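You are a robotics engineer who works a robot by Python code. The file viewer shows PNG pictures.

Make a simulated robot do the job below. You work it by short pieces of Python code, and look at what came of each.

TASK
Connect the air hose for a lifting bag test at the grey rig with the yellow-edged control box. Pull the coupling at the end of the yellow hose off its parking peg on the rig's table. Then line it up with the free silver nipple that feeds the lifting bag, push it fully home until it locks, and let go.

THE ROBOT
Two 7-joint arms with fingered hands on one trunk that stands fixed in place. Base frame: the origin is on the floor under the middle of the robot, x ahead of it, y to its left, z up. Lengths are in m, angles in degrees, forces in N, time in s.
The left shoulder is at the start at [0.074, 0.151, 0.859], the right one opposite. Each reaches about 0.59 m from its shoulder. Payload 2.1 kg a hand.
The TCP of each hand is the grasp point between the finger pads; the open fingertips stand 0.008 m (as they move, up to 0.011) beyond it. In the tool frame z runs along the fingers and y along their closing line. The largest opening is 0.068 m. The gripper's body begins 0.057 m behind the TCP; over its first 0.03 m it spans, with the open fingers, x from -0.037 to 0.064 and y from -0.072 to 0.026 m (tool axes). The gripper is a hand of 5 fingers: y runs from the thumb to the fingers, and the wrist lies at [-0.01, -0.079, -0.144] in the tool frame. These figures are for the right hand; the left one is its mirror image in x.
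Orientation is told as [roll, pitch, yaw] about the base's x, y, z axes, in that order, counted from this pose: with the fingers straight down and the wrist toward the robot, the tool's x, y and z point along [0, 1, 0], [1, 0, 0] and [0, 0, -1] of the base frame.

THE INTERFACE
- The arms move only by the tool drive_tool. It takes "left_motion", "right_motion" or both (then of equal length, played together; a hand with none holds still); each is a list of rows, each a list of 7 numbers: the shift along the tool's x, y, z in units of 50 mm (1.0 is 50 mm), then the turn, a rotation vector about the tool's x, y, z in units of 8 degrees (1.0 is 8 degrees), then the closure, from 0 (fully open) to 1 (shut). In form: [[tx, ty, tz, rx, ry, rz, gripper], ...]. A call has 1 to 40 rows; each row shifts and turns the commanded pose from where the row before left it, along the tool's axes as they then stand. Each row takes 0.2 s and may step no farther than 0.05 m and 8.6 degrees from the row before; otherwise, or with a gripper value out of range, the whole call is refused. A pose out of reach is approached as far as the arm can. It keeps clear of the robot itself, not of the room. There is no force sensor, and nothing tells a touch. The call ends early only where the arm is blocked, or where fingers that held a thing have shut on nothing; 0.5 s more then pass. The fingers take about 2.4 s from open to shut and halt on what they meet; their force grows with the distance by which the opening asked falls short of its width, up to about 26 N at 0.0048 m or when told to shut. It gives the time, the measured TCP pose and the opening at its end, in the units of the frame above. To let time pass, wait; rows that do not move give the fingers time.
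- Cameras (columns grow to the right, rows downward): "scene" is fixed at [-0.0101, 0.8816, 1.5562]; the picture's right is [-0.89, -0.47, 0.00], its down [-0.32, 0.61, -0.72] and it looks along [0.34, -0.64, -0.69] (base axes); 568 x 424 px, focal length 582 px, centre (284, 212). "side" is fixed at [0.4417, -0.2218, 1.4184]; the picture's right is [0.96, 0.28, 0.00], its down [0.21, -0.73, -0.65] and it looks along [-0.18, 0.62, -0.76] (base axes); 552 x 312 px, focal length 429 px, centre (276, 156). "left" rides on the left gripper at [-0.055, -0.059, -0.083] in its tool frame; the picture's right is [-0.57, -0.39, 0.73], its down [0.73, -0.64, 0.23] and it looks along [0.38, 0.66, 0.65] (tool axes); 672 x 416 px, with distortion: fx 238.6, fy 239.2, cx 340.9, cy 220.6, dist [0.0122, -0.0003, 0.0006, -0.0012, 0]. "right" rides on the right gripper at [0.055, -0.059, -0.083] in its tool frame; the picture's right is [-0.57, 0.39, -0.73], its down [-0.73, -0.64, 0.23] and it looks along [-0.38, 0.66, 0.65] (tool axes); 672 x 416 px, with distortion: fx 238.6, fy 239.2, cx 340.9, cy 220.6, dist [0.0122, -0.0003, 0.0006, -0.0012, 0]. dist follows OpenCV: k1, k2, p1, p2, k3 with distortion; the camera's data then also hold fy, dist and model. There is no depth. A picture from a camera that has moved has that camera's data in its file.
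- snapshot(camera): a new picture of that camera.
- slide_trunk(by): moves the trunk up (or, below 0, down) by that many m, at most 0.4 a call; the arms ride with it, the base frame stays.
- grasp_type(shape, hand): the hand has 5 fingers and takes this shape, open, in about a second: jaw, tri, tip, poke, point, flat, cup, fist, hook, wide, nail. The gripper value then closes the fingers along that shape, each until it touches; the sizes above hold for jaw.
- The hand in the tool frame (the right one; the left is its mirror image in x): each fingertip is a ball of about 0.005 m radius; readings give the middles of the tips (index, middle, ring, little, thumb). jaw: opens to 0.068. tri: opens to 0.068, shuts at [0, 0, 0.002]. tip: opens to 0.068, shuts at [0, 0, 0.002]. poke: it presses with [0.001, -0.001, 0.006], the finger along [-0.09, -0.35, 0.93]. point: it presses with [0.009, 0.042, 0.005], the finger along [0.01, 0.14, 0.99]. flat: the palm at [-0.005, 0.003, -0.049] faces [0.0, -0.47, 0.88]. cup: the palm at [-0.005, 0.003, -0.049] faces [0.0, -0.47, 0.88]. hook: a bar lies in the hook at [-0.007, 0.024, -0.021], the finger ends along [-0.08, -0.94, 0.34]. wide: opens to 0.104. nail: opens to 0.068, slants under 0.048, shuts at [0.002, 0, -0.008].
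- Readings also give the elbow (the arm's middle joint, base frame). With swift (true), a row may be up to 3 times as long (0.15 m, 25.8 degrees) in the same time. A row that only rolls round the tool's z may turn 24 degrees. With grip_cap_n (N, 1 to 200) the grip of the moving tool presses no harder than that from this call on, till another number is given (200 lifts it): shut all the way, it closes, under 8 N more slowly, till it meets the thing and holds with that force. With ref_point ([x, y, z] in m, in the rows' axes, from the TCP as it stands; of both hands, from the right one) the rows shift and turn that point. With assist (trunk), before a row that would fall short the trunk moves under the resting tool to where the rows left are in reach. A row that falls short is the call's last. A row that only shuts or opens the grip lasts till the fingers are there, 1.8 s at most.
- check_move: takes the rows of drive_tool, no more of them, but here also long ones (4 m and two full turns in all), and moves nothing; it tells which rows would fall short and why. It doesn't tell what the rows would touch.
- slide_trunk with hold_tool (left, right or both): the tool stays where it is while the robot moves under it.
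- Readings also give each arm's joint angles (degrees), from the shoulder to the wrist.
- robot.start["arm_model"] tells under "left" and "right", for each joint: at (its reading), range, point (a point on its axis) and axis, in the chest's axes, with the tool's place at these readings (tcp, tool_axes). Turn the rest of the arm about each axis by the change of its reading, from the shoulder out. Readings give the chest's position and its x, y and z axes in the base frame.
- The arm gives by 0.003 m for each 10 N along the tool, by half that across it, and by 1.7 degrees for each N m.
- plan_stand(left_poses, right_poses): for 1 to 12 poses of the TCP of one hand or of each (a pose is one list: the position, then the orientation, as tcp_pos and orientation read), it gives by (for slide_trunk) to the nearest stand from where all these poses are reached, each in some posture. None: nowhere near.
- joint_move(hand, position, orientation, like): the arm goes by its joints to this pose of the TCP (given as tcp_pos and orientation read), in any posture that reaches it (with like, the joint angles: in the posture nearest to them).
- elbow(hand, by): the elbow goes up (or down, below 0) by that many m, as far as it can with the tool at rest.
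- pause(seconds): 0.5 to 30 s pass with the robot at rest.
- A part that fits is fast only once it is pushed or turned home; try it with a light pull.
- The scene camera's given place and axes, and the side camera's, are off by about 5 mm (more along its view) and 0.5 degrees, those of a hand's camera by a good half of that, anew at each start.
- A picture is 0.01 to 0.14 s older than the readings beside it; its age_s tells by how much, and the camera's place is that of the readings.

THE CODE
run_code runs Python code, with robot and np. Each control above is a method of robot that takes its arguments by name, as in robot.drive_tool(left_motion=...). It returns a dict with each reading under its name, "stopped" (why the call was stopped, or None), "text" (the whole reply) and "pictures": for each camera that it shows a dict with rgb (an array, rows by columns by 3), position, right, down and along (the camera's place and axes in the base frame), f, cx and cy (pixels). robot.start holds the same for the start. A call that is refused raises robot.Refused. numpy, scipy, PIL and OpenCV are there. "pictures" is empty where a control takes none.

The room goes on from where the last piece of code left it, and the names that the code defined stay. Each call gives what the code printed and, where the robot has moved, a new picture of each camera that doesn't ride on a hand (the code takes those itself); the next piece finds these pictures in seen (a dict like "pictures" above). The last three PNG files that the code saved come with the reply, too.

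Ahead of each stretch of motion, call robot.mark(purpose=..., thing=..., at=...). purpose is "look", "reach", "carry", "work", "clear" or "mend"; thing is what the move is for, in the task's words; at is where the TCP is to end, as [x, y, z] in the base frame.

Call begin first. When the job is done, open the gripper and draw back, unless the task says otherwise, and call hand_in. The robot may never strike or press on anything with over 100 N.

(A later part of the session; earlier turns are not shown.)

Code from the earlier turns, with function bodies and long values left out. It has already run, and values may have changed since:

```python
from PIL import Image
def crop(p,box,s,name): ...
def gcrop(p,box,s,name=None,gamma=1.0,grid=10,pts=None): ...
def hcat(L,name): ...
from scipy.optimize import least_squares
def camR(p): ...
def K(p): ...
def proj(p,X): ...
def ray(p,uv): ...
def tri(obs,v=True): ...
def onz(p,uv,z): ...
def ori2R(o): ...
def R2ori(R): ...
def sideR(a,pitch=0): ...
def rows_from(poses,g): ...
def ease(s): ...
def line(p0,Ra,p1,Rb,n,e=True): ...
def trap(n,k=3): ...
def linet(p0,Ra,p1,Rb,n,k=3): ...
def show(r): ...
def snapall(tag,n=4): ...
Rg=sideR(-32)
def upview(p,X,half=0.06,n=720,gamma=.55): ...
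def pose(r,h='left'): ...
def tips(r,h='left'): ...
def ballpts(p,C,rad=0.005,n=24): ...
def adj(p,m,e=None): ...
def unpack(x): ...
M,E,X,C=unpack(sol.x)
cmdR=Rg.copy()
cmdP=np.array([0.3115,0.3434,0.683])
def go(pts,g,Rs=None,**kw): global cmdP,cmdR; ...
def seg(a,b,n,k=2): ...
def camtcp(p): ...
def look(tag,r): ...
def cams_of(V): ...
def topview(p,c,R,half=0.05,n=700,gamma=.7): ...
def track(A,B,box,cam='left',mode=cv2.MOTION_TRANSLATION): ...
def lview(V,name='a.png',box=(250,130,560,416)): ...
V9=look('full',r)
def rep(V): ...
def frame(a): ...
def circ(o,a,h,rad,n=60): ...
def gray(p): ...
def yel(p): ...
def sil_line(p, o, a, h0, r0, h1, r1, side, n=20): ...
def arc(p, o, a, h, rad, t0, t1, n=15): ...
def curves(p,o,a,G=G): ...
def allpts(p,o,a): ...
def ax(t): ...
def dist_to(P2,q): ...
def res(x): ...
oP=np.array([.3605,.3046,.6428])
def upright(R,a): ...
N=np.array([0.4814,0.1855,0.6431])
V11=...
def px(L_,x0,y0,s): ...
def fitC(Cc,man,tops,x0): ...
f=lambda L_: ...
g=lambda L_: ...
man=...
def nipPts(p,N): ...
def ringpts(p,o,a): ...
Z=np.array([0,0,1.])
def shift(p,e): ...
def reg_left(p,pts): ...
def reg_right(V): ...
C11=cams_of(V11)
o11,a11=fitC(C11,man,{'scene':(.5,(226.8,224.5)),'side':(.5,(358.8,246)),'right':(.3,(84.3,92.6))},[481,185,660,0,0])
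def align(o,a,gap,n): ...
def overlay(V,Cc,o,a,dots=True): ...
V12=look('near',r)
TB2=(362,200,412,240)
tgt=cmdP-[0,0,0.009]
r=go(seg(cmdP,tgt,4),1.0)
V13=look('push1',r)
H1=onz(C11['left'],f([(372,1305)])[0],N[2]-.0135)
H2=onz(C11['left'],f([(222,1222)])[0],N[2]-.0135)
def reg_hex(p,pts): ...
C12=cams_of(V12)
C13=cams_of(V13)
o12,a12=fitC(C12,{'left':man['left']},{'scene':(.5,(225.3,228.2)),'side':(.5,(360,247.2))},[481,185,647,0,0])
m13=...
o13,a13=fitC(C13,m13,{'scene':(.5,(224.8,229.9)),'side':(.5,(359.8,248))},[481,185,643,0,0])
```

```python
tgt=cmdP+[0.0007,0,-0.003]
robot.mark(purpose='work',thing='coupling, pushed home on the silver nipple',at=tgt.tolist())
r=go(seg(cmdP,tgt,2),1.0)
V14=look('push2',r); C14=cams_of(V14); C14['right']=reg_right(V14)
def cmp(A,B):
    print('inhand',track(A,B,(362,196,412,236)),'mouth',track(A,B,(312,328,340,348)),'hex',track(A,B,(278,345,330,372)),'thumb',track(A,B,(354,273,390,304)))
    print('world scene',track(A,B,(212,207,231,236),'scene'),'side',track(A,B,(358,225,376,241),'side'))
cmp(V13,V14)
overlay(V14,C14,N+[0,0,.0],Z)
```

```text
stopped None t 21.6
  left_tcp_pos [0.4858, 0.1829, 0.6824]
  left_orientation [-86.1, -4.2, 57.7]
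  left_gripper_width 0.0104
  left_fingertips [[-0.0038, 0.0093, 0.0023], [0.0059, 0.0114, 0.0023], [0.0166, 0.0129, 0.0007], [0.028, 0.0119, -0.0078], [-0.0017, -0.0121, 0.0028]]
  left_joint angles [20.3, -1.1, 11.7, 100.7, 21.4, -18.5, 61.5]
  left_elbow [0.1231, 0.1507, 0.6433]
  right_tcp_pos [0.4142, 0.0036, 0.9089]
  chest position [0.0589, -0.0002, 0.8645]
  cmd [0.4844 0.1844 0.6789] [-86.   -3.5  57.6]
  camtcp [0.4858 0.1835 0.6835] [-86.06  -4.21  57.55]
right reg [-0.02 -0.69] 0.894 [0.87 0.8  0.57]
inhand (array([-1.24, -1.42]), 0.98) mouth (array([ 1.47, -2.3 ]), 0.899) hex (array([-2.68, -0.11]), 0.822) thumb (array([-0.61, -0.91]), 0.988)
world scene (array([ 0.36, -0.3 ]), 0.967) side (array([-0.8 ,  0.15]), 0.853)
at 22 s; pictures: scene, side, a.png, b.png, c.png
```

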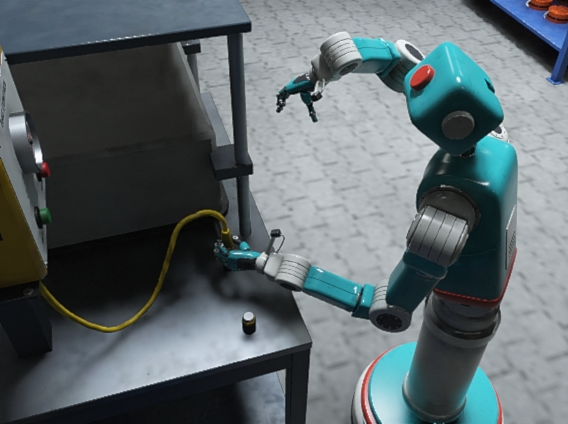

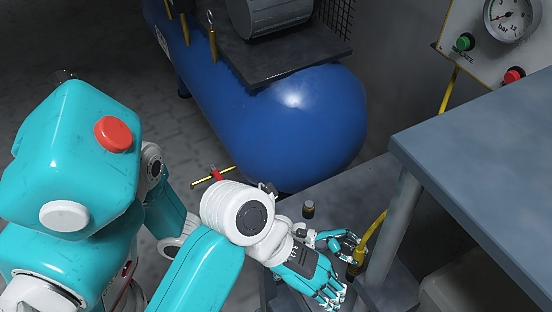

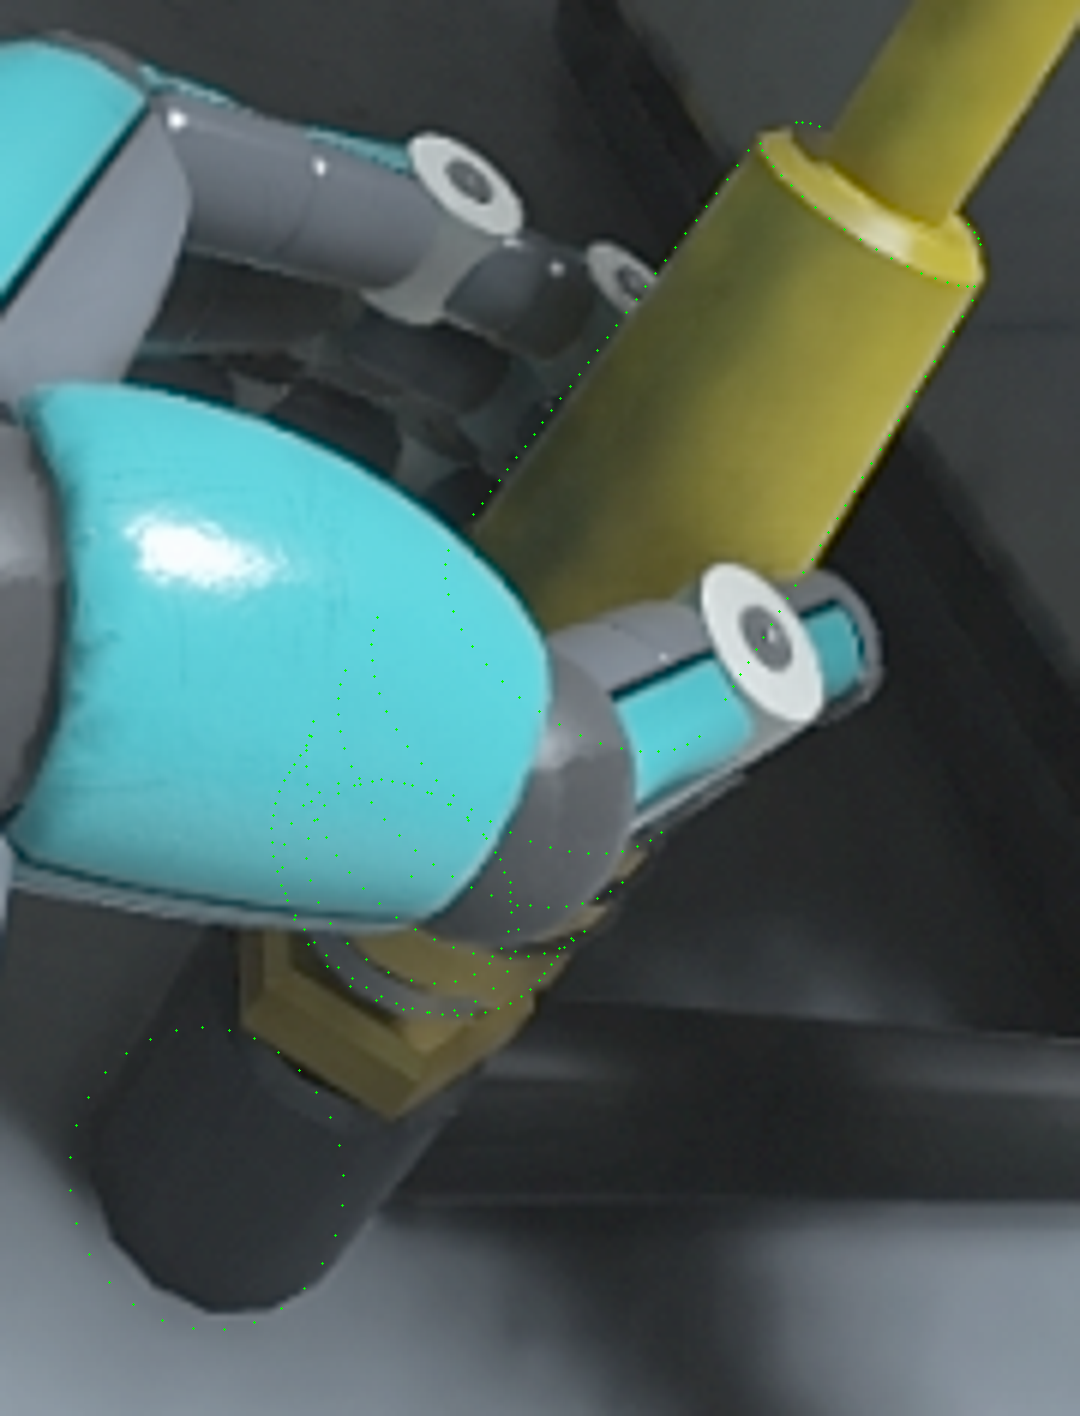

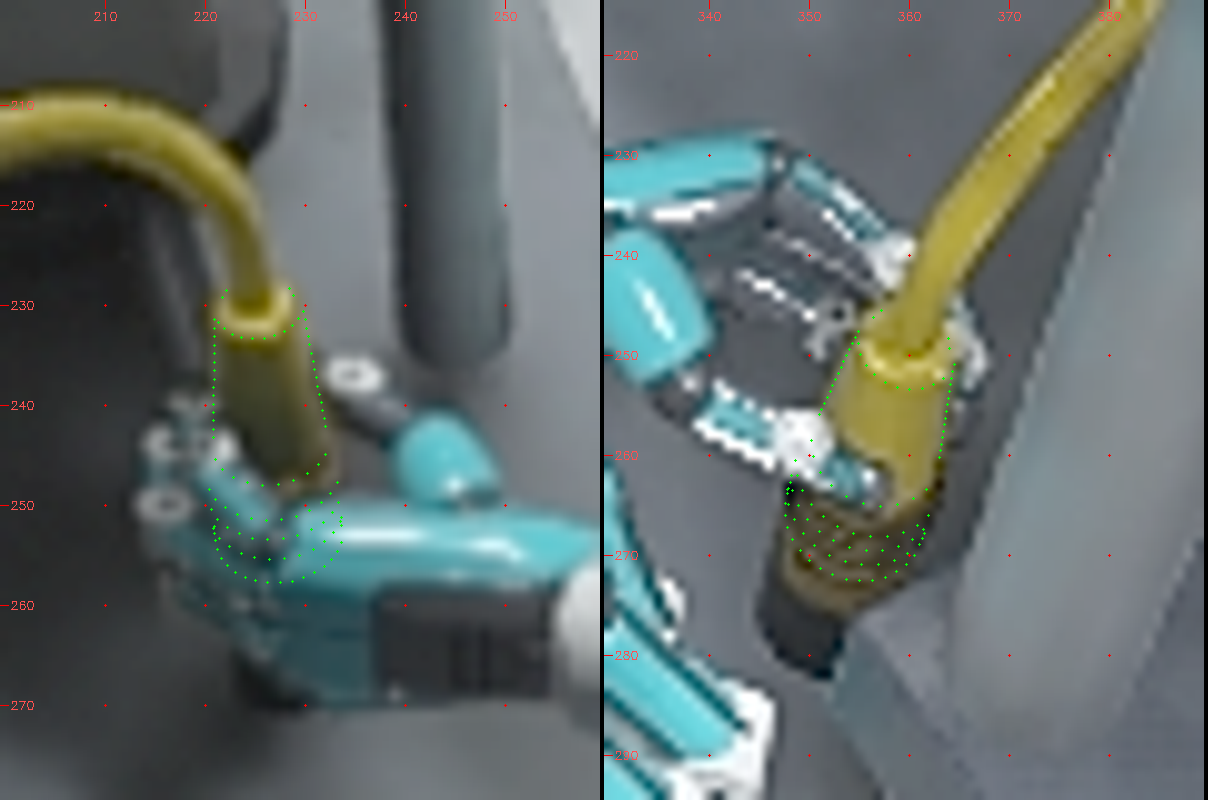

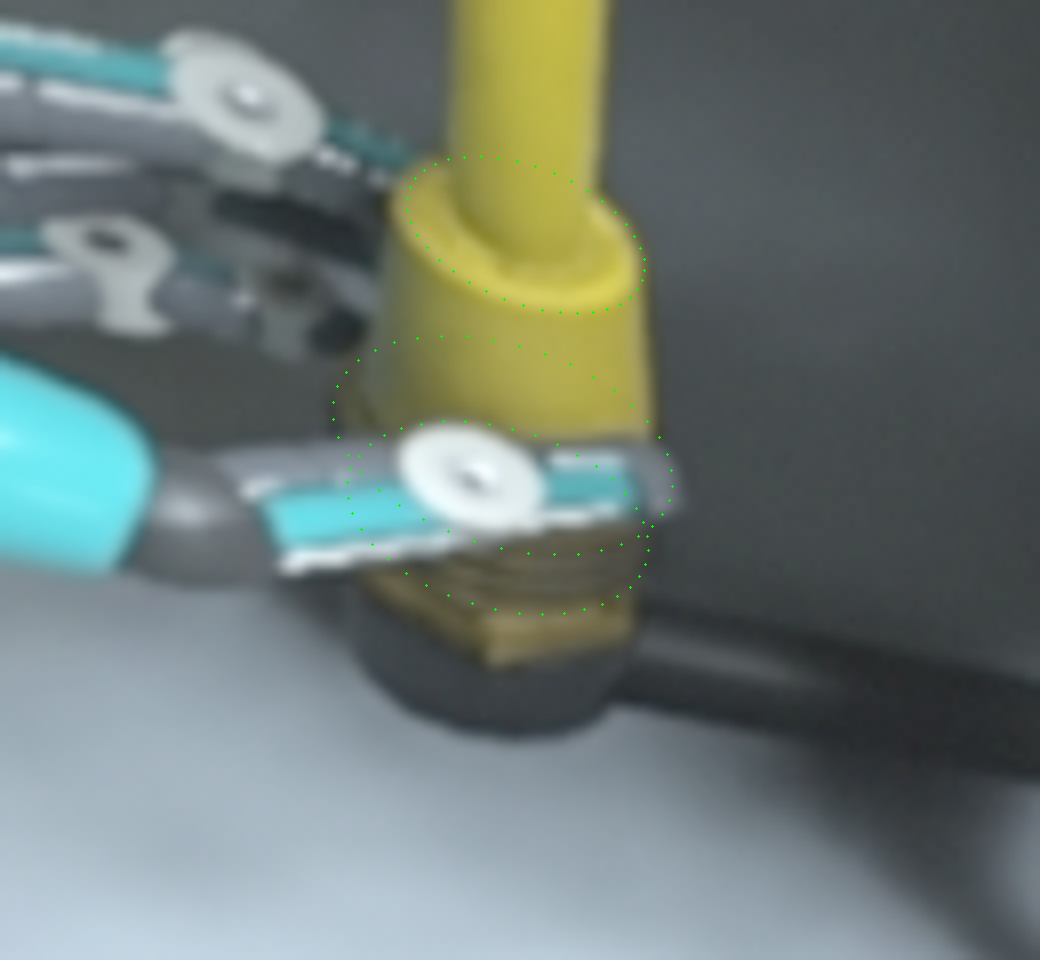

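```python
C14['left']=reg_hex(cams_of(V14)['left'],f([(394,1118),(242,1026)]))
m14={'left':(1,{'bL':f([(748,166),(680,252),(580,384),(490,508)]),'bR':f([(968,313),(890,440),(818,558)]),'mouth':f([(370,948),(420,983),(480,1000)]),'sR':f([(568,963)]),'rim':f([(788,187),(870,250),(945,285)])})}
o14,a14=fitC(C14,m14,{'scene':(.5,(225.1,229.6)),'side':(.5,(359.6,248.2))},[481,185,643,0,0]); print('rel14',(o14-N)*1e3,np.degrees(a14[:2]))
tgt=np.array([cmdP[0],cmdP[1],0.6888])
robot.mark(purpose='work',thing='coupling, light pull to check the lock',at=tgt.tolist())
r=go(seg(cmdP,tgt,4),1.0)
V15=look('tug',r); C15=cams_of(V15); C15['right']=reg_right(V15)
cmp(V14,V15); print('vs free',track(V12,V15,TB2),track(V12,V15,(354,275,388,306)))
overlay(V15,C15,N+[0,0,.0],Z)
```

```text
hex reg [-1.57  0.82 -1.61] [-1.2  0.3  0.7 -0.  -2.   1.  -2. ]
[ 4.83478e+02  1.85442e+02  6.41289e+02 -3.70000e-02  1.20000e-02] [ 0.6 -0.1 -0.6 -0.6  0.1 -0.1 -0.3 -0.5 -0.   0.5  0.4 -0.1  0.   0.2
  0.1  0.6 -0.   0.2]
rel14 [ 2.07791602 -0.05791313 -1.81084355] [-2.10324948  0.68089194]
stopped None t 22.7
  left_tcp_pos [0.4866, 0.1815, 0.6868]
  left_orientation [-85.8, -3.5, 57.5]
  left_gripper_width 0.0099
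  left_fingertips [[-0.0031, 0.0093, 0.002], [0.0076, 0.0099, 0.0024], [0.0182, 0.014, -0.0001], [0.028, 0.0111, -0.0088], [0.0013, -0.0119, 0.002]]
  left_joint angles [20.5, -2.0, 12.3, 102.6, 20.8, -21.1, 61.8]
  left_elbow [0.1192, 0.1501, 0.6436]
  right_tcp_pos [0.4155, 0.0032, 0.9101]
  chest position [0.0609, -0.001, 0.8627]
  cmd [0.4844 0.1844 0.6888] [-86.   -3.5  57.6]
  camtcp [0.4862 0.1811 0.6865] [-85.89  -3.37  57.36]
right reg [-0.84 -0.62] 0.887 [-0.61  0.03 -0.2 ]
inhand (array([-6.9 ,  7.72]), 0.977) mouth (array([-5.91,  3.98]), 0.866) hex (array([-6.1 ,  2.89]), 0.946) thumb (array([-3.39,  3.31]), 0.957)
world scene (array([ 0.29, -0.25]), 0.965) side (array([ 0.11, -0.26]), 0.955)
vs free (array([-9.02,  1.13]), 0.959) (array([-3.  , -0.16]), 0.966)
at 23 s; pictures: scene, side, a.png, b.png, c.png
```

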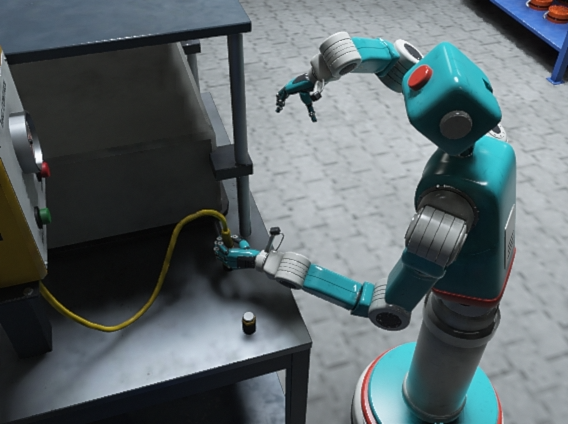

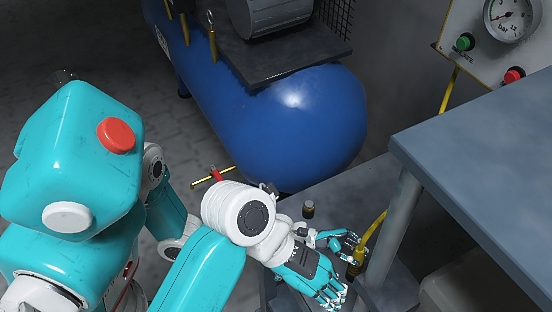

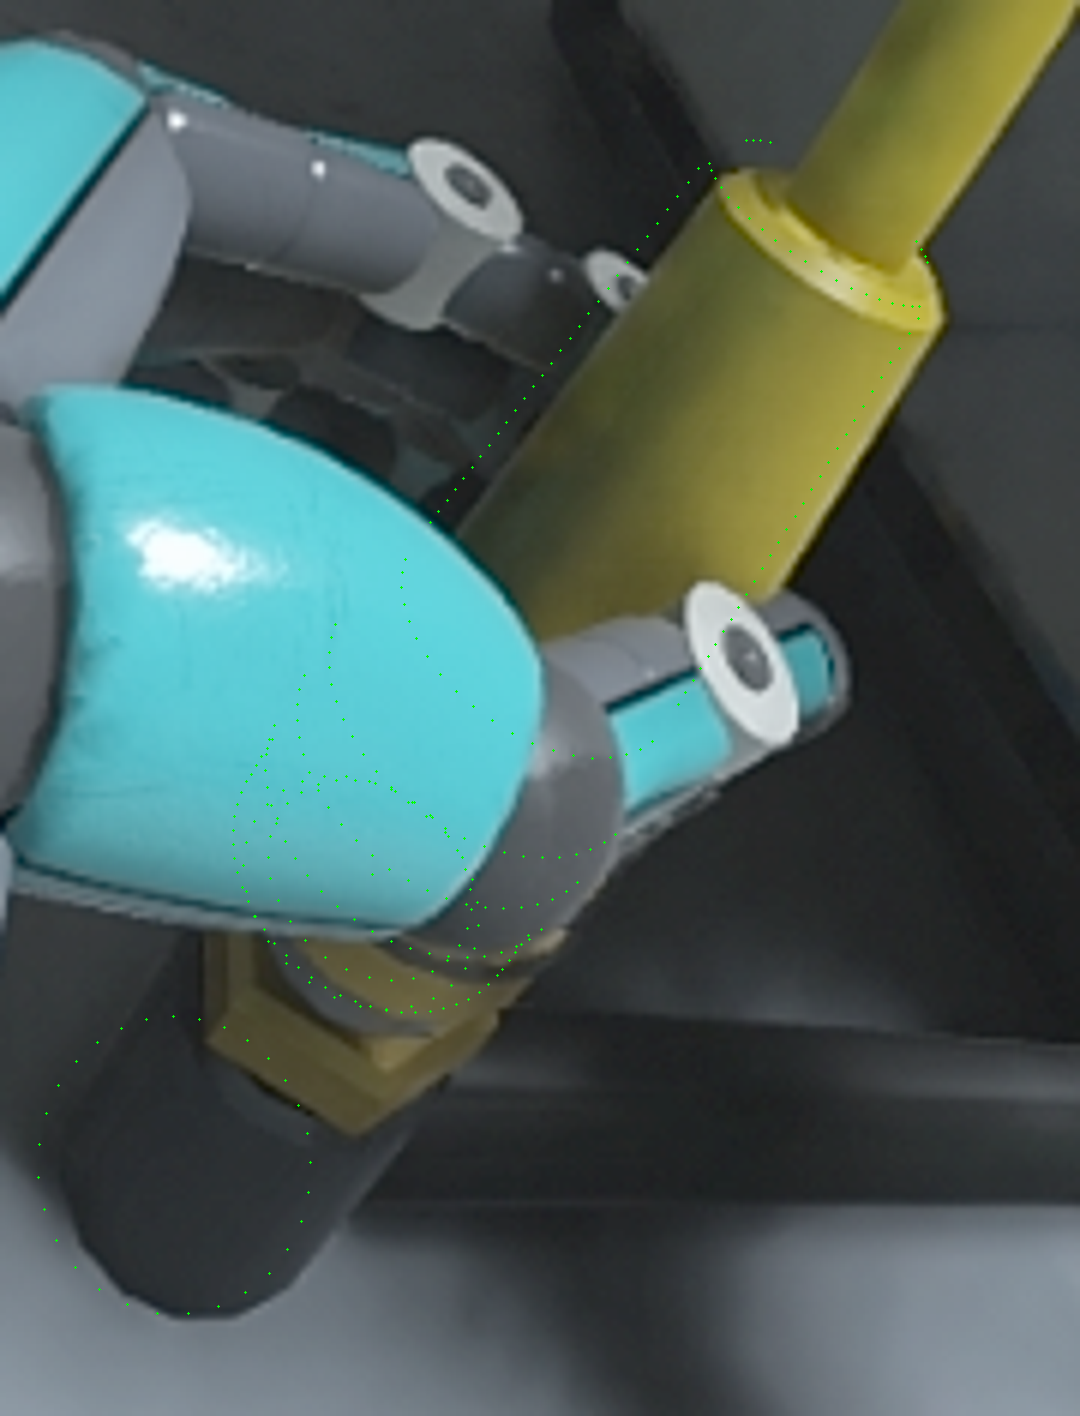

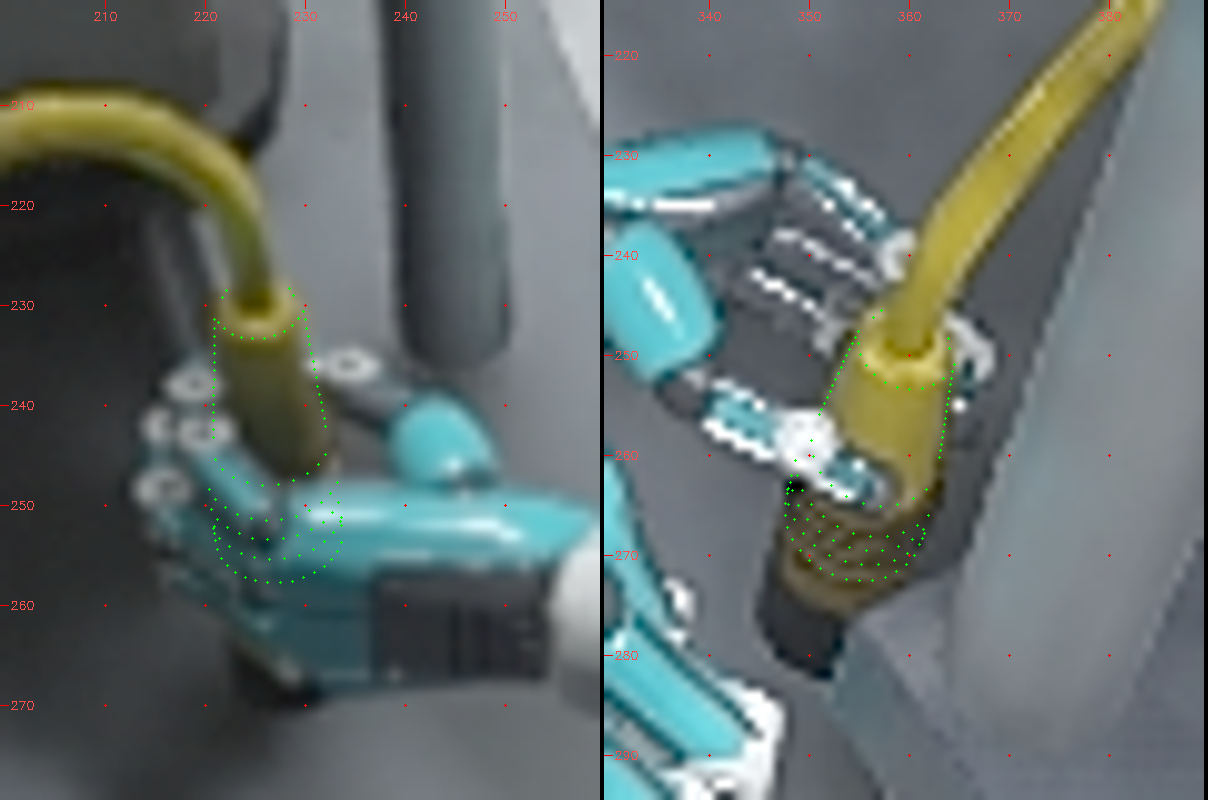

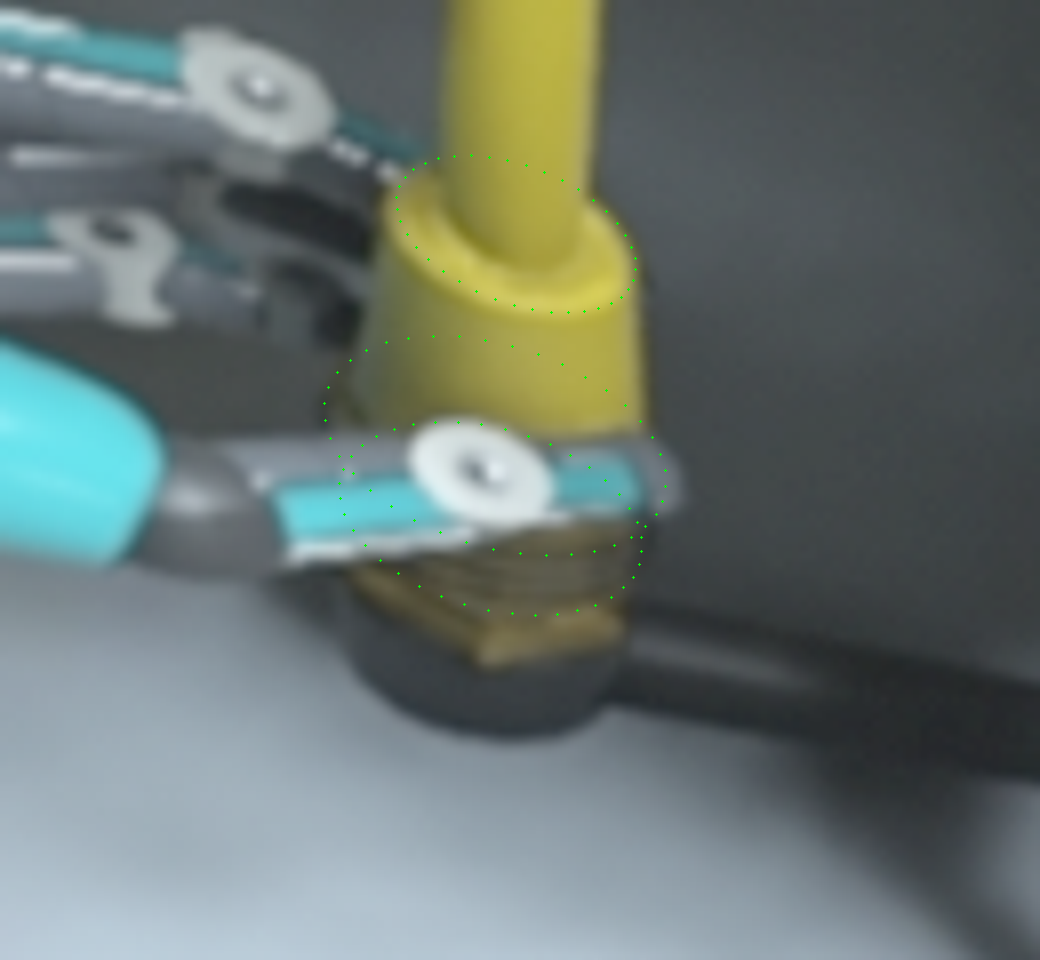

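```python
C15['left']=reg_hex(cams_of(V15)['left'],f([(357,1136),(207,1043)]))
m15={'left':(1,{'bL':f([(708,207),(640,293),(550,413),(470,517)]),'bR':f([(928,357),(860,470),(795,575)]),'mouth':f([(320,970),(370,1004),(430,1022)]),'sR':f([(524,988)]),'rim':f([(745,235),(830,302),(905,331)])})}
o15,a15=fitC(C15,m15,{'scene':(.5,(225.3,229.4)),'side':(.5,(359.6,248.1))},[481,185,643,0,0]); print('rel15',(o15-N)*1e3,np.degrees(a15[:2]))
back=-Rg[:,2]; s0=cmdP-[0,0,0.002]; tgt=s0+0.12*back+[0,0,0.05]
b=[s0,s0+0.05*back,tgt-0.03*back-[0,0,.02],tgt]
pts=[s0,s0]+[(1-u)**3*b[0]+3*u*(1-u)**2*b[1]+3*u*u*(1-u)*b[2]+u**3*b[3] for u in trap(9,3)[1:]]
gs=[0.3,0.25]+list(np.linspace(0.2,0,4))+[0]*5
c=robot.check_move(left_motion=rows_from([(cmdP,cmdR)]+[(p,cmdR) for p in pts],gs)); print(c['text'])
if 'every row' in c['text'] and np.linalg.norm((o15-N)[:2])<0.002:
    robot.mark(purpose='clear',thing='coupling locked on the silver nipple',at=tgt.tolist())
    r=go(pts,gs)
    V16=look('clear',r); C16=cams_of(V16); C16['right']=reg_right(V16)
    Image.fromarray(V16['left']['rgb']).resize((1344,832),Image.BICUBIC).save('a.png')
    hcat([upview(C16['left'],N+[0,0,.015],.07,800),upview(C['L1'],np.r_[oP[:2],N[2]+.015],.07,800)],'b.png')
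    hcat([gcrop(V16['scene'],(200,200,260,280),9,gamma=.6,pts=allpts(C16['scene'],N,Z)[::2]),gcrop(V16['side'],(330,215,390,295),9,gamma=.6,pts=allpts(C16['side'],N,Z)[::2]),gcrop(V16['right'],(45,75,120,175),7,gamma=.6,grid=0,pts=ringpts(C16['right'],N,Z))],'c.png')
```

```text
hex reg [-0.85  2.26 -1.  ] [-1.2 -0.4  0.6  0.3 -1.1  2.8 -1.3]
[ 4.82886e+02  1.85451e+02  6.41484e+02 -4.00000e-02  5.00000e-03] [ 0.4 -0.1 -0.1 -0.4 -0.1  0.2  0.3  0.1 -0.1  0.   0.   0.4  0.1 -0.4
  0.3  0.6 -0.3  0.3]
rel15 [ 1.48626737 -0.04872731 -1.61644612] [-2.27228952  0.27046167]
every row is in reach
left fingertips at the last pose, as now bent (base frame): [[0.389, 0.253, 0.741], [0.39, 0.255, 0.73], [0.39, 0.261, 0.719], [0.381, 0.265, 0.71], [0.378, 0.236, 0.733]]
stopped None t 25.9
  left_tcp_pos [0.3829, 0.2471, 0.7355]
  left_orientation [-86.0, -3.6, 57.6]
  left_gripper_width 0.0638
  left_fingertips [[-0.0041, 0.0375, 0.003], [0.0076, 0.0379, 0.0032], [0.0173, 0.039, 0.0007], [0.0281, 0.0358, -0.0111], [-0.0003, -0.0389, 0.0008]]
  left_joint angles [-3.8, 14.5, 25.5, 132.0, 32.5, -30.3, 76.9]
  left_elbow [0.0321, 0.2151, 0.651]
  right_tcp_pos [0.4147, 0.0043, 0.9091]
  chest position [0.0593, 0.0014, 0.865]
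  cmd [0.3826 0.248  0.7368] [-86.   -3.5  57.6]
  camtcp [0.3818 0.2476 0.7358] [-86.02  -3.54  57.47]
right reg [ 0.65 -0.3 ] 0.891 [0.51 1.67 0.74]
at 26 s; pictures: scene, side, a.png, b.png, c.png
```

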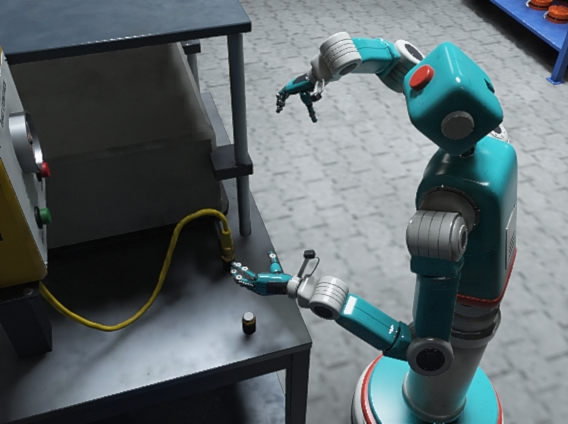

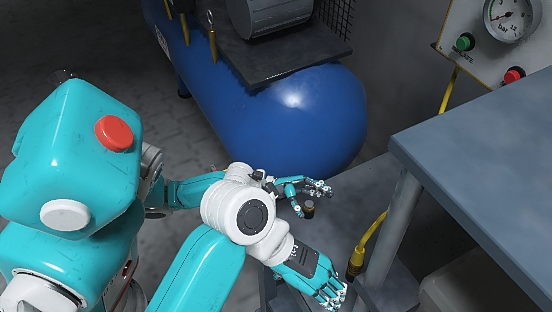

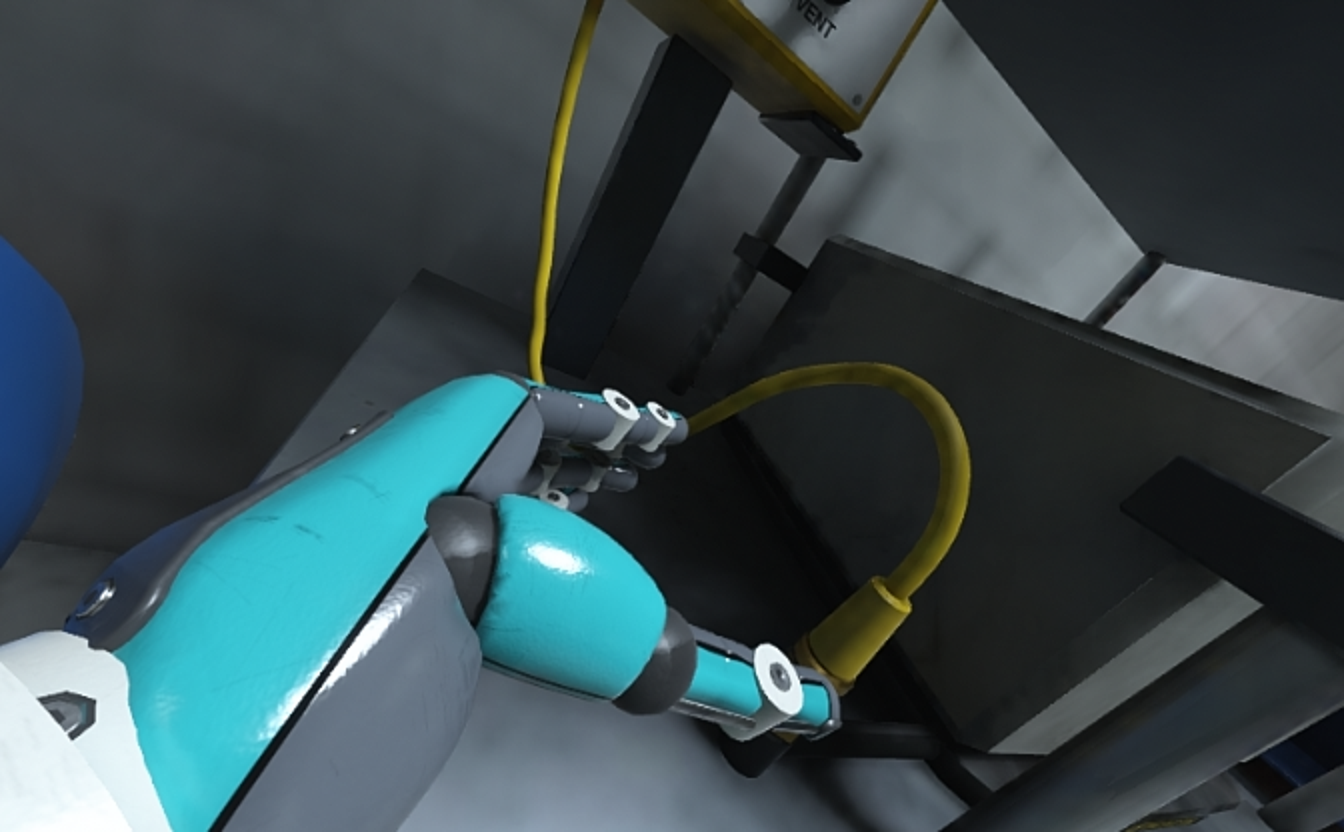

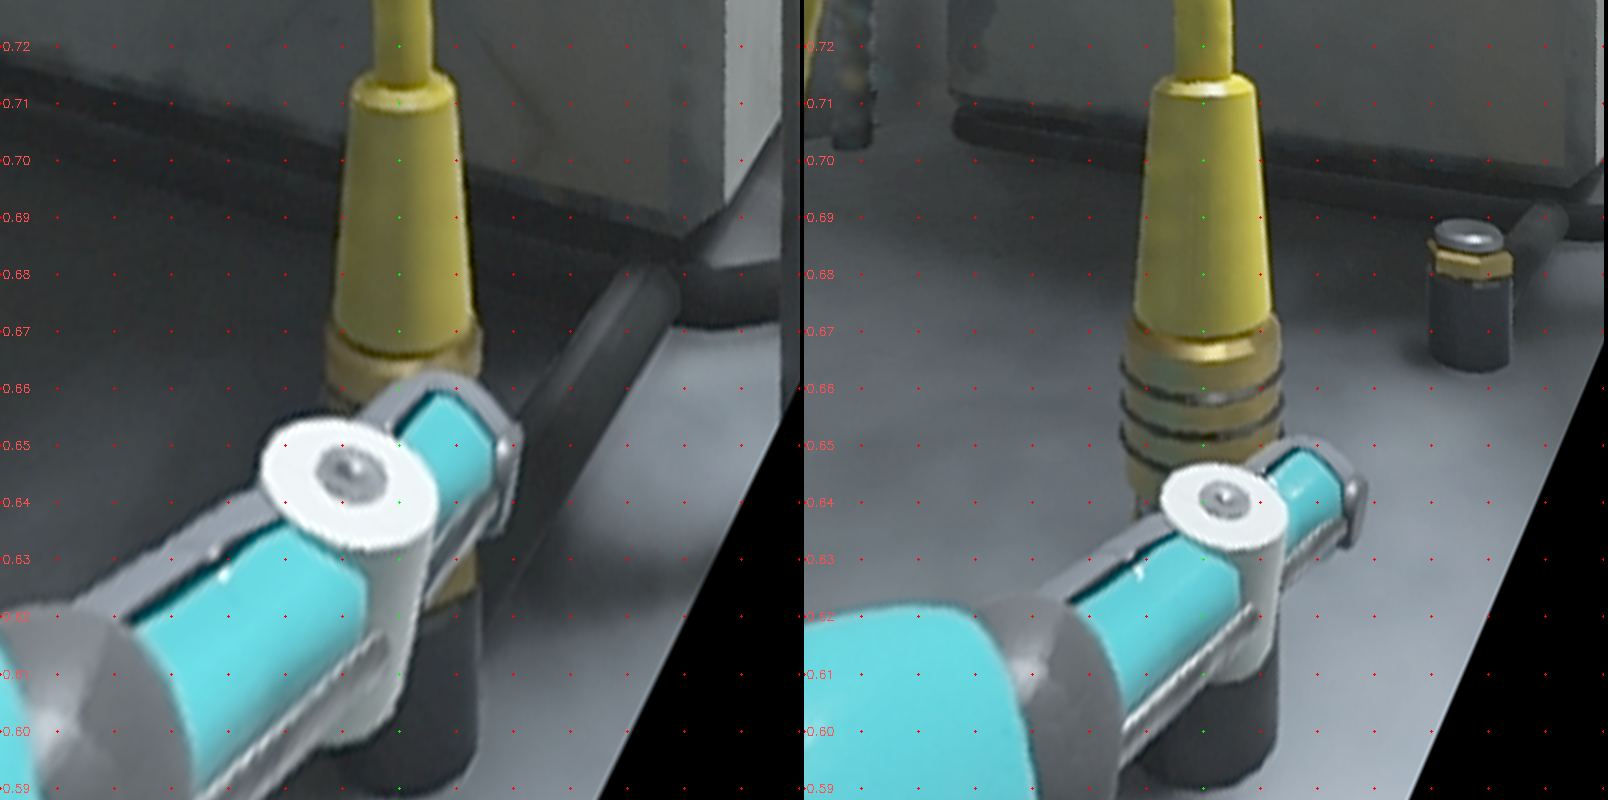

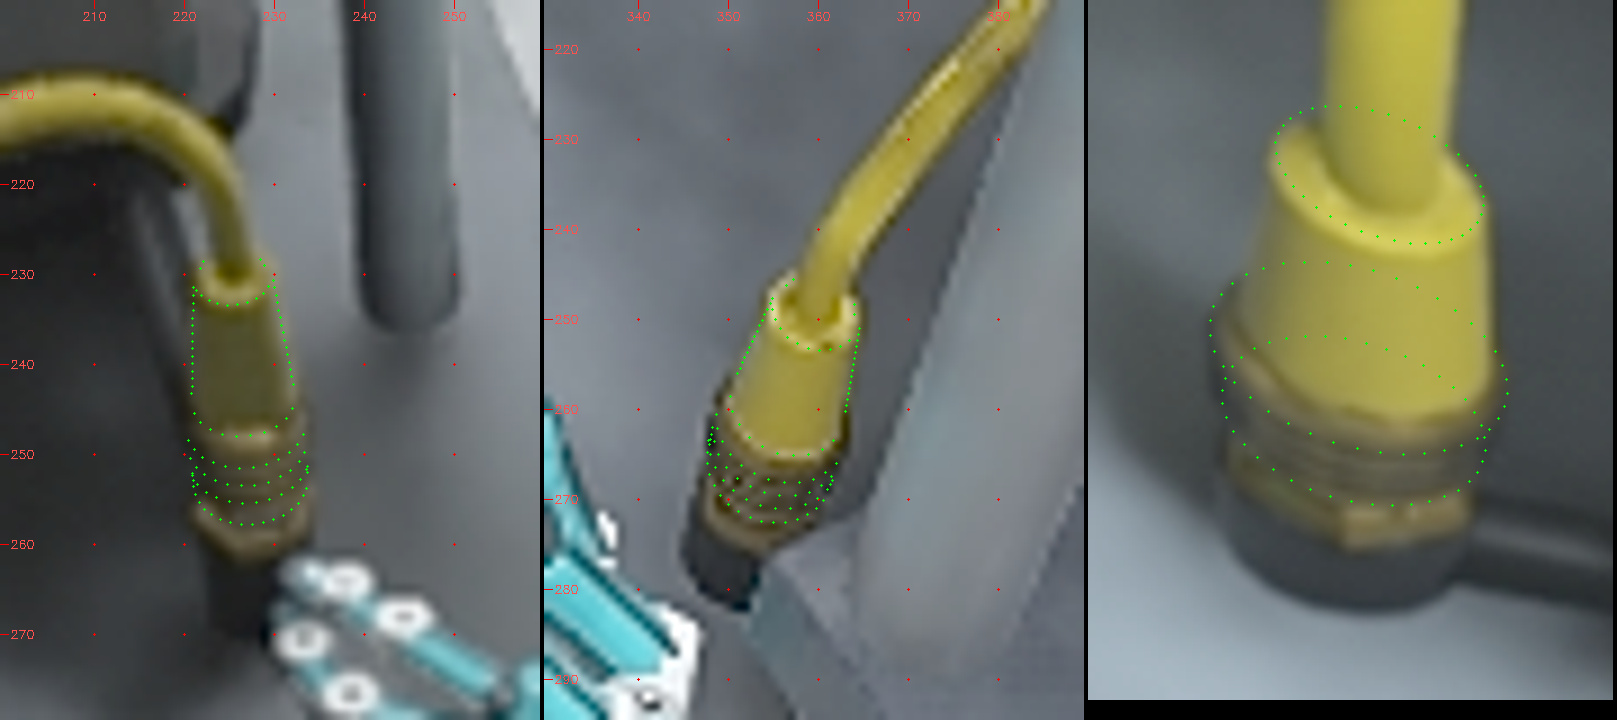

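Request:
hand_in()

```text
Handed in.
```

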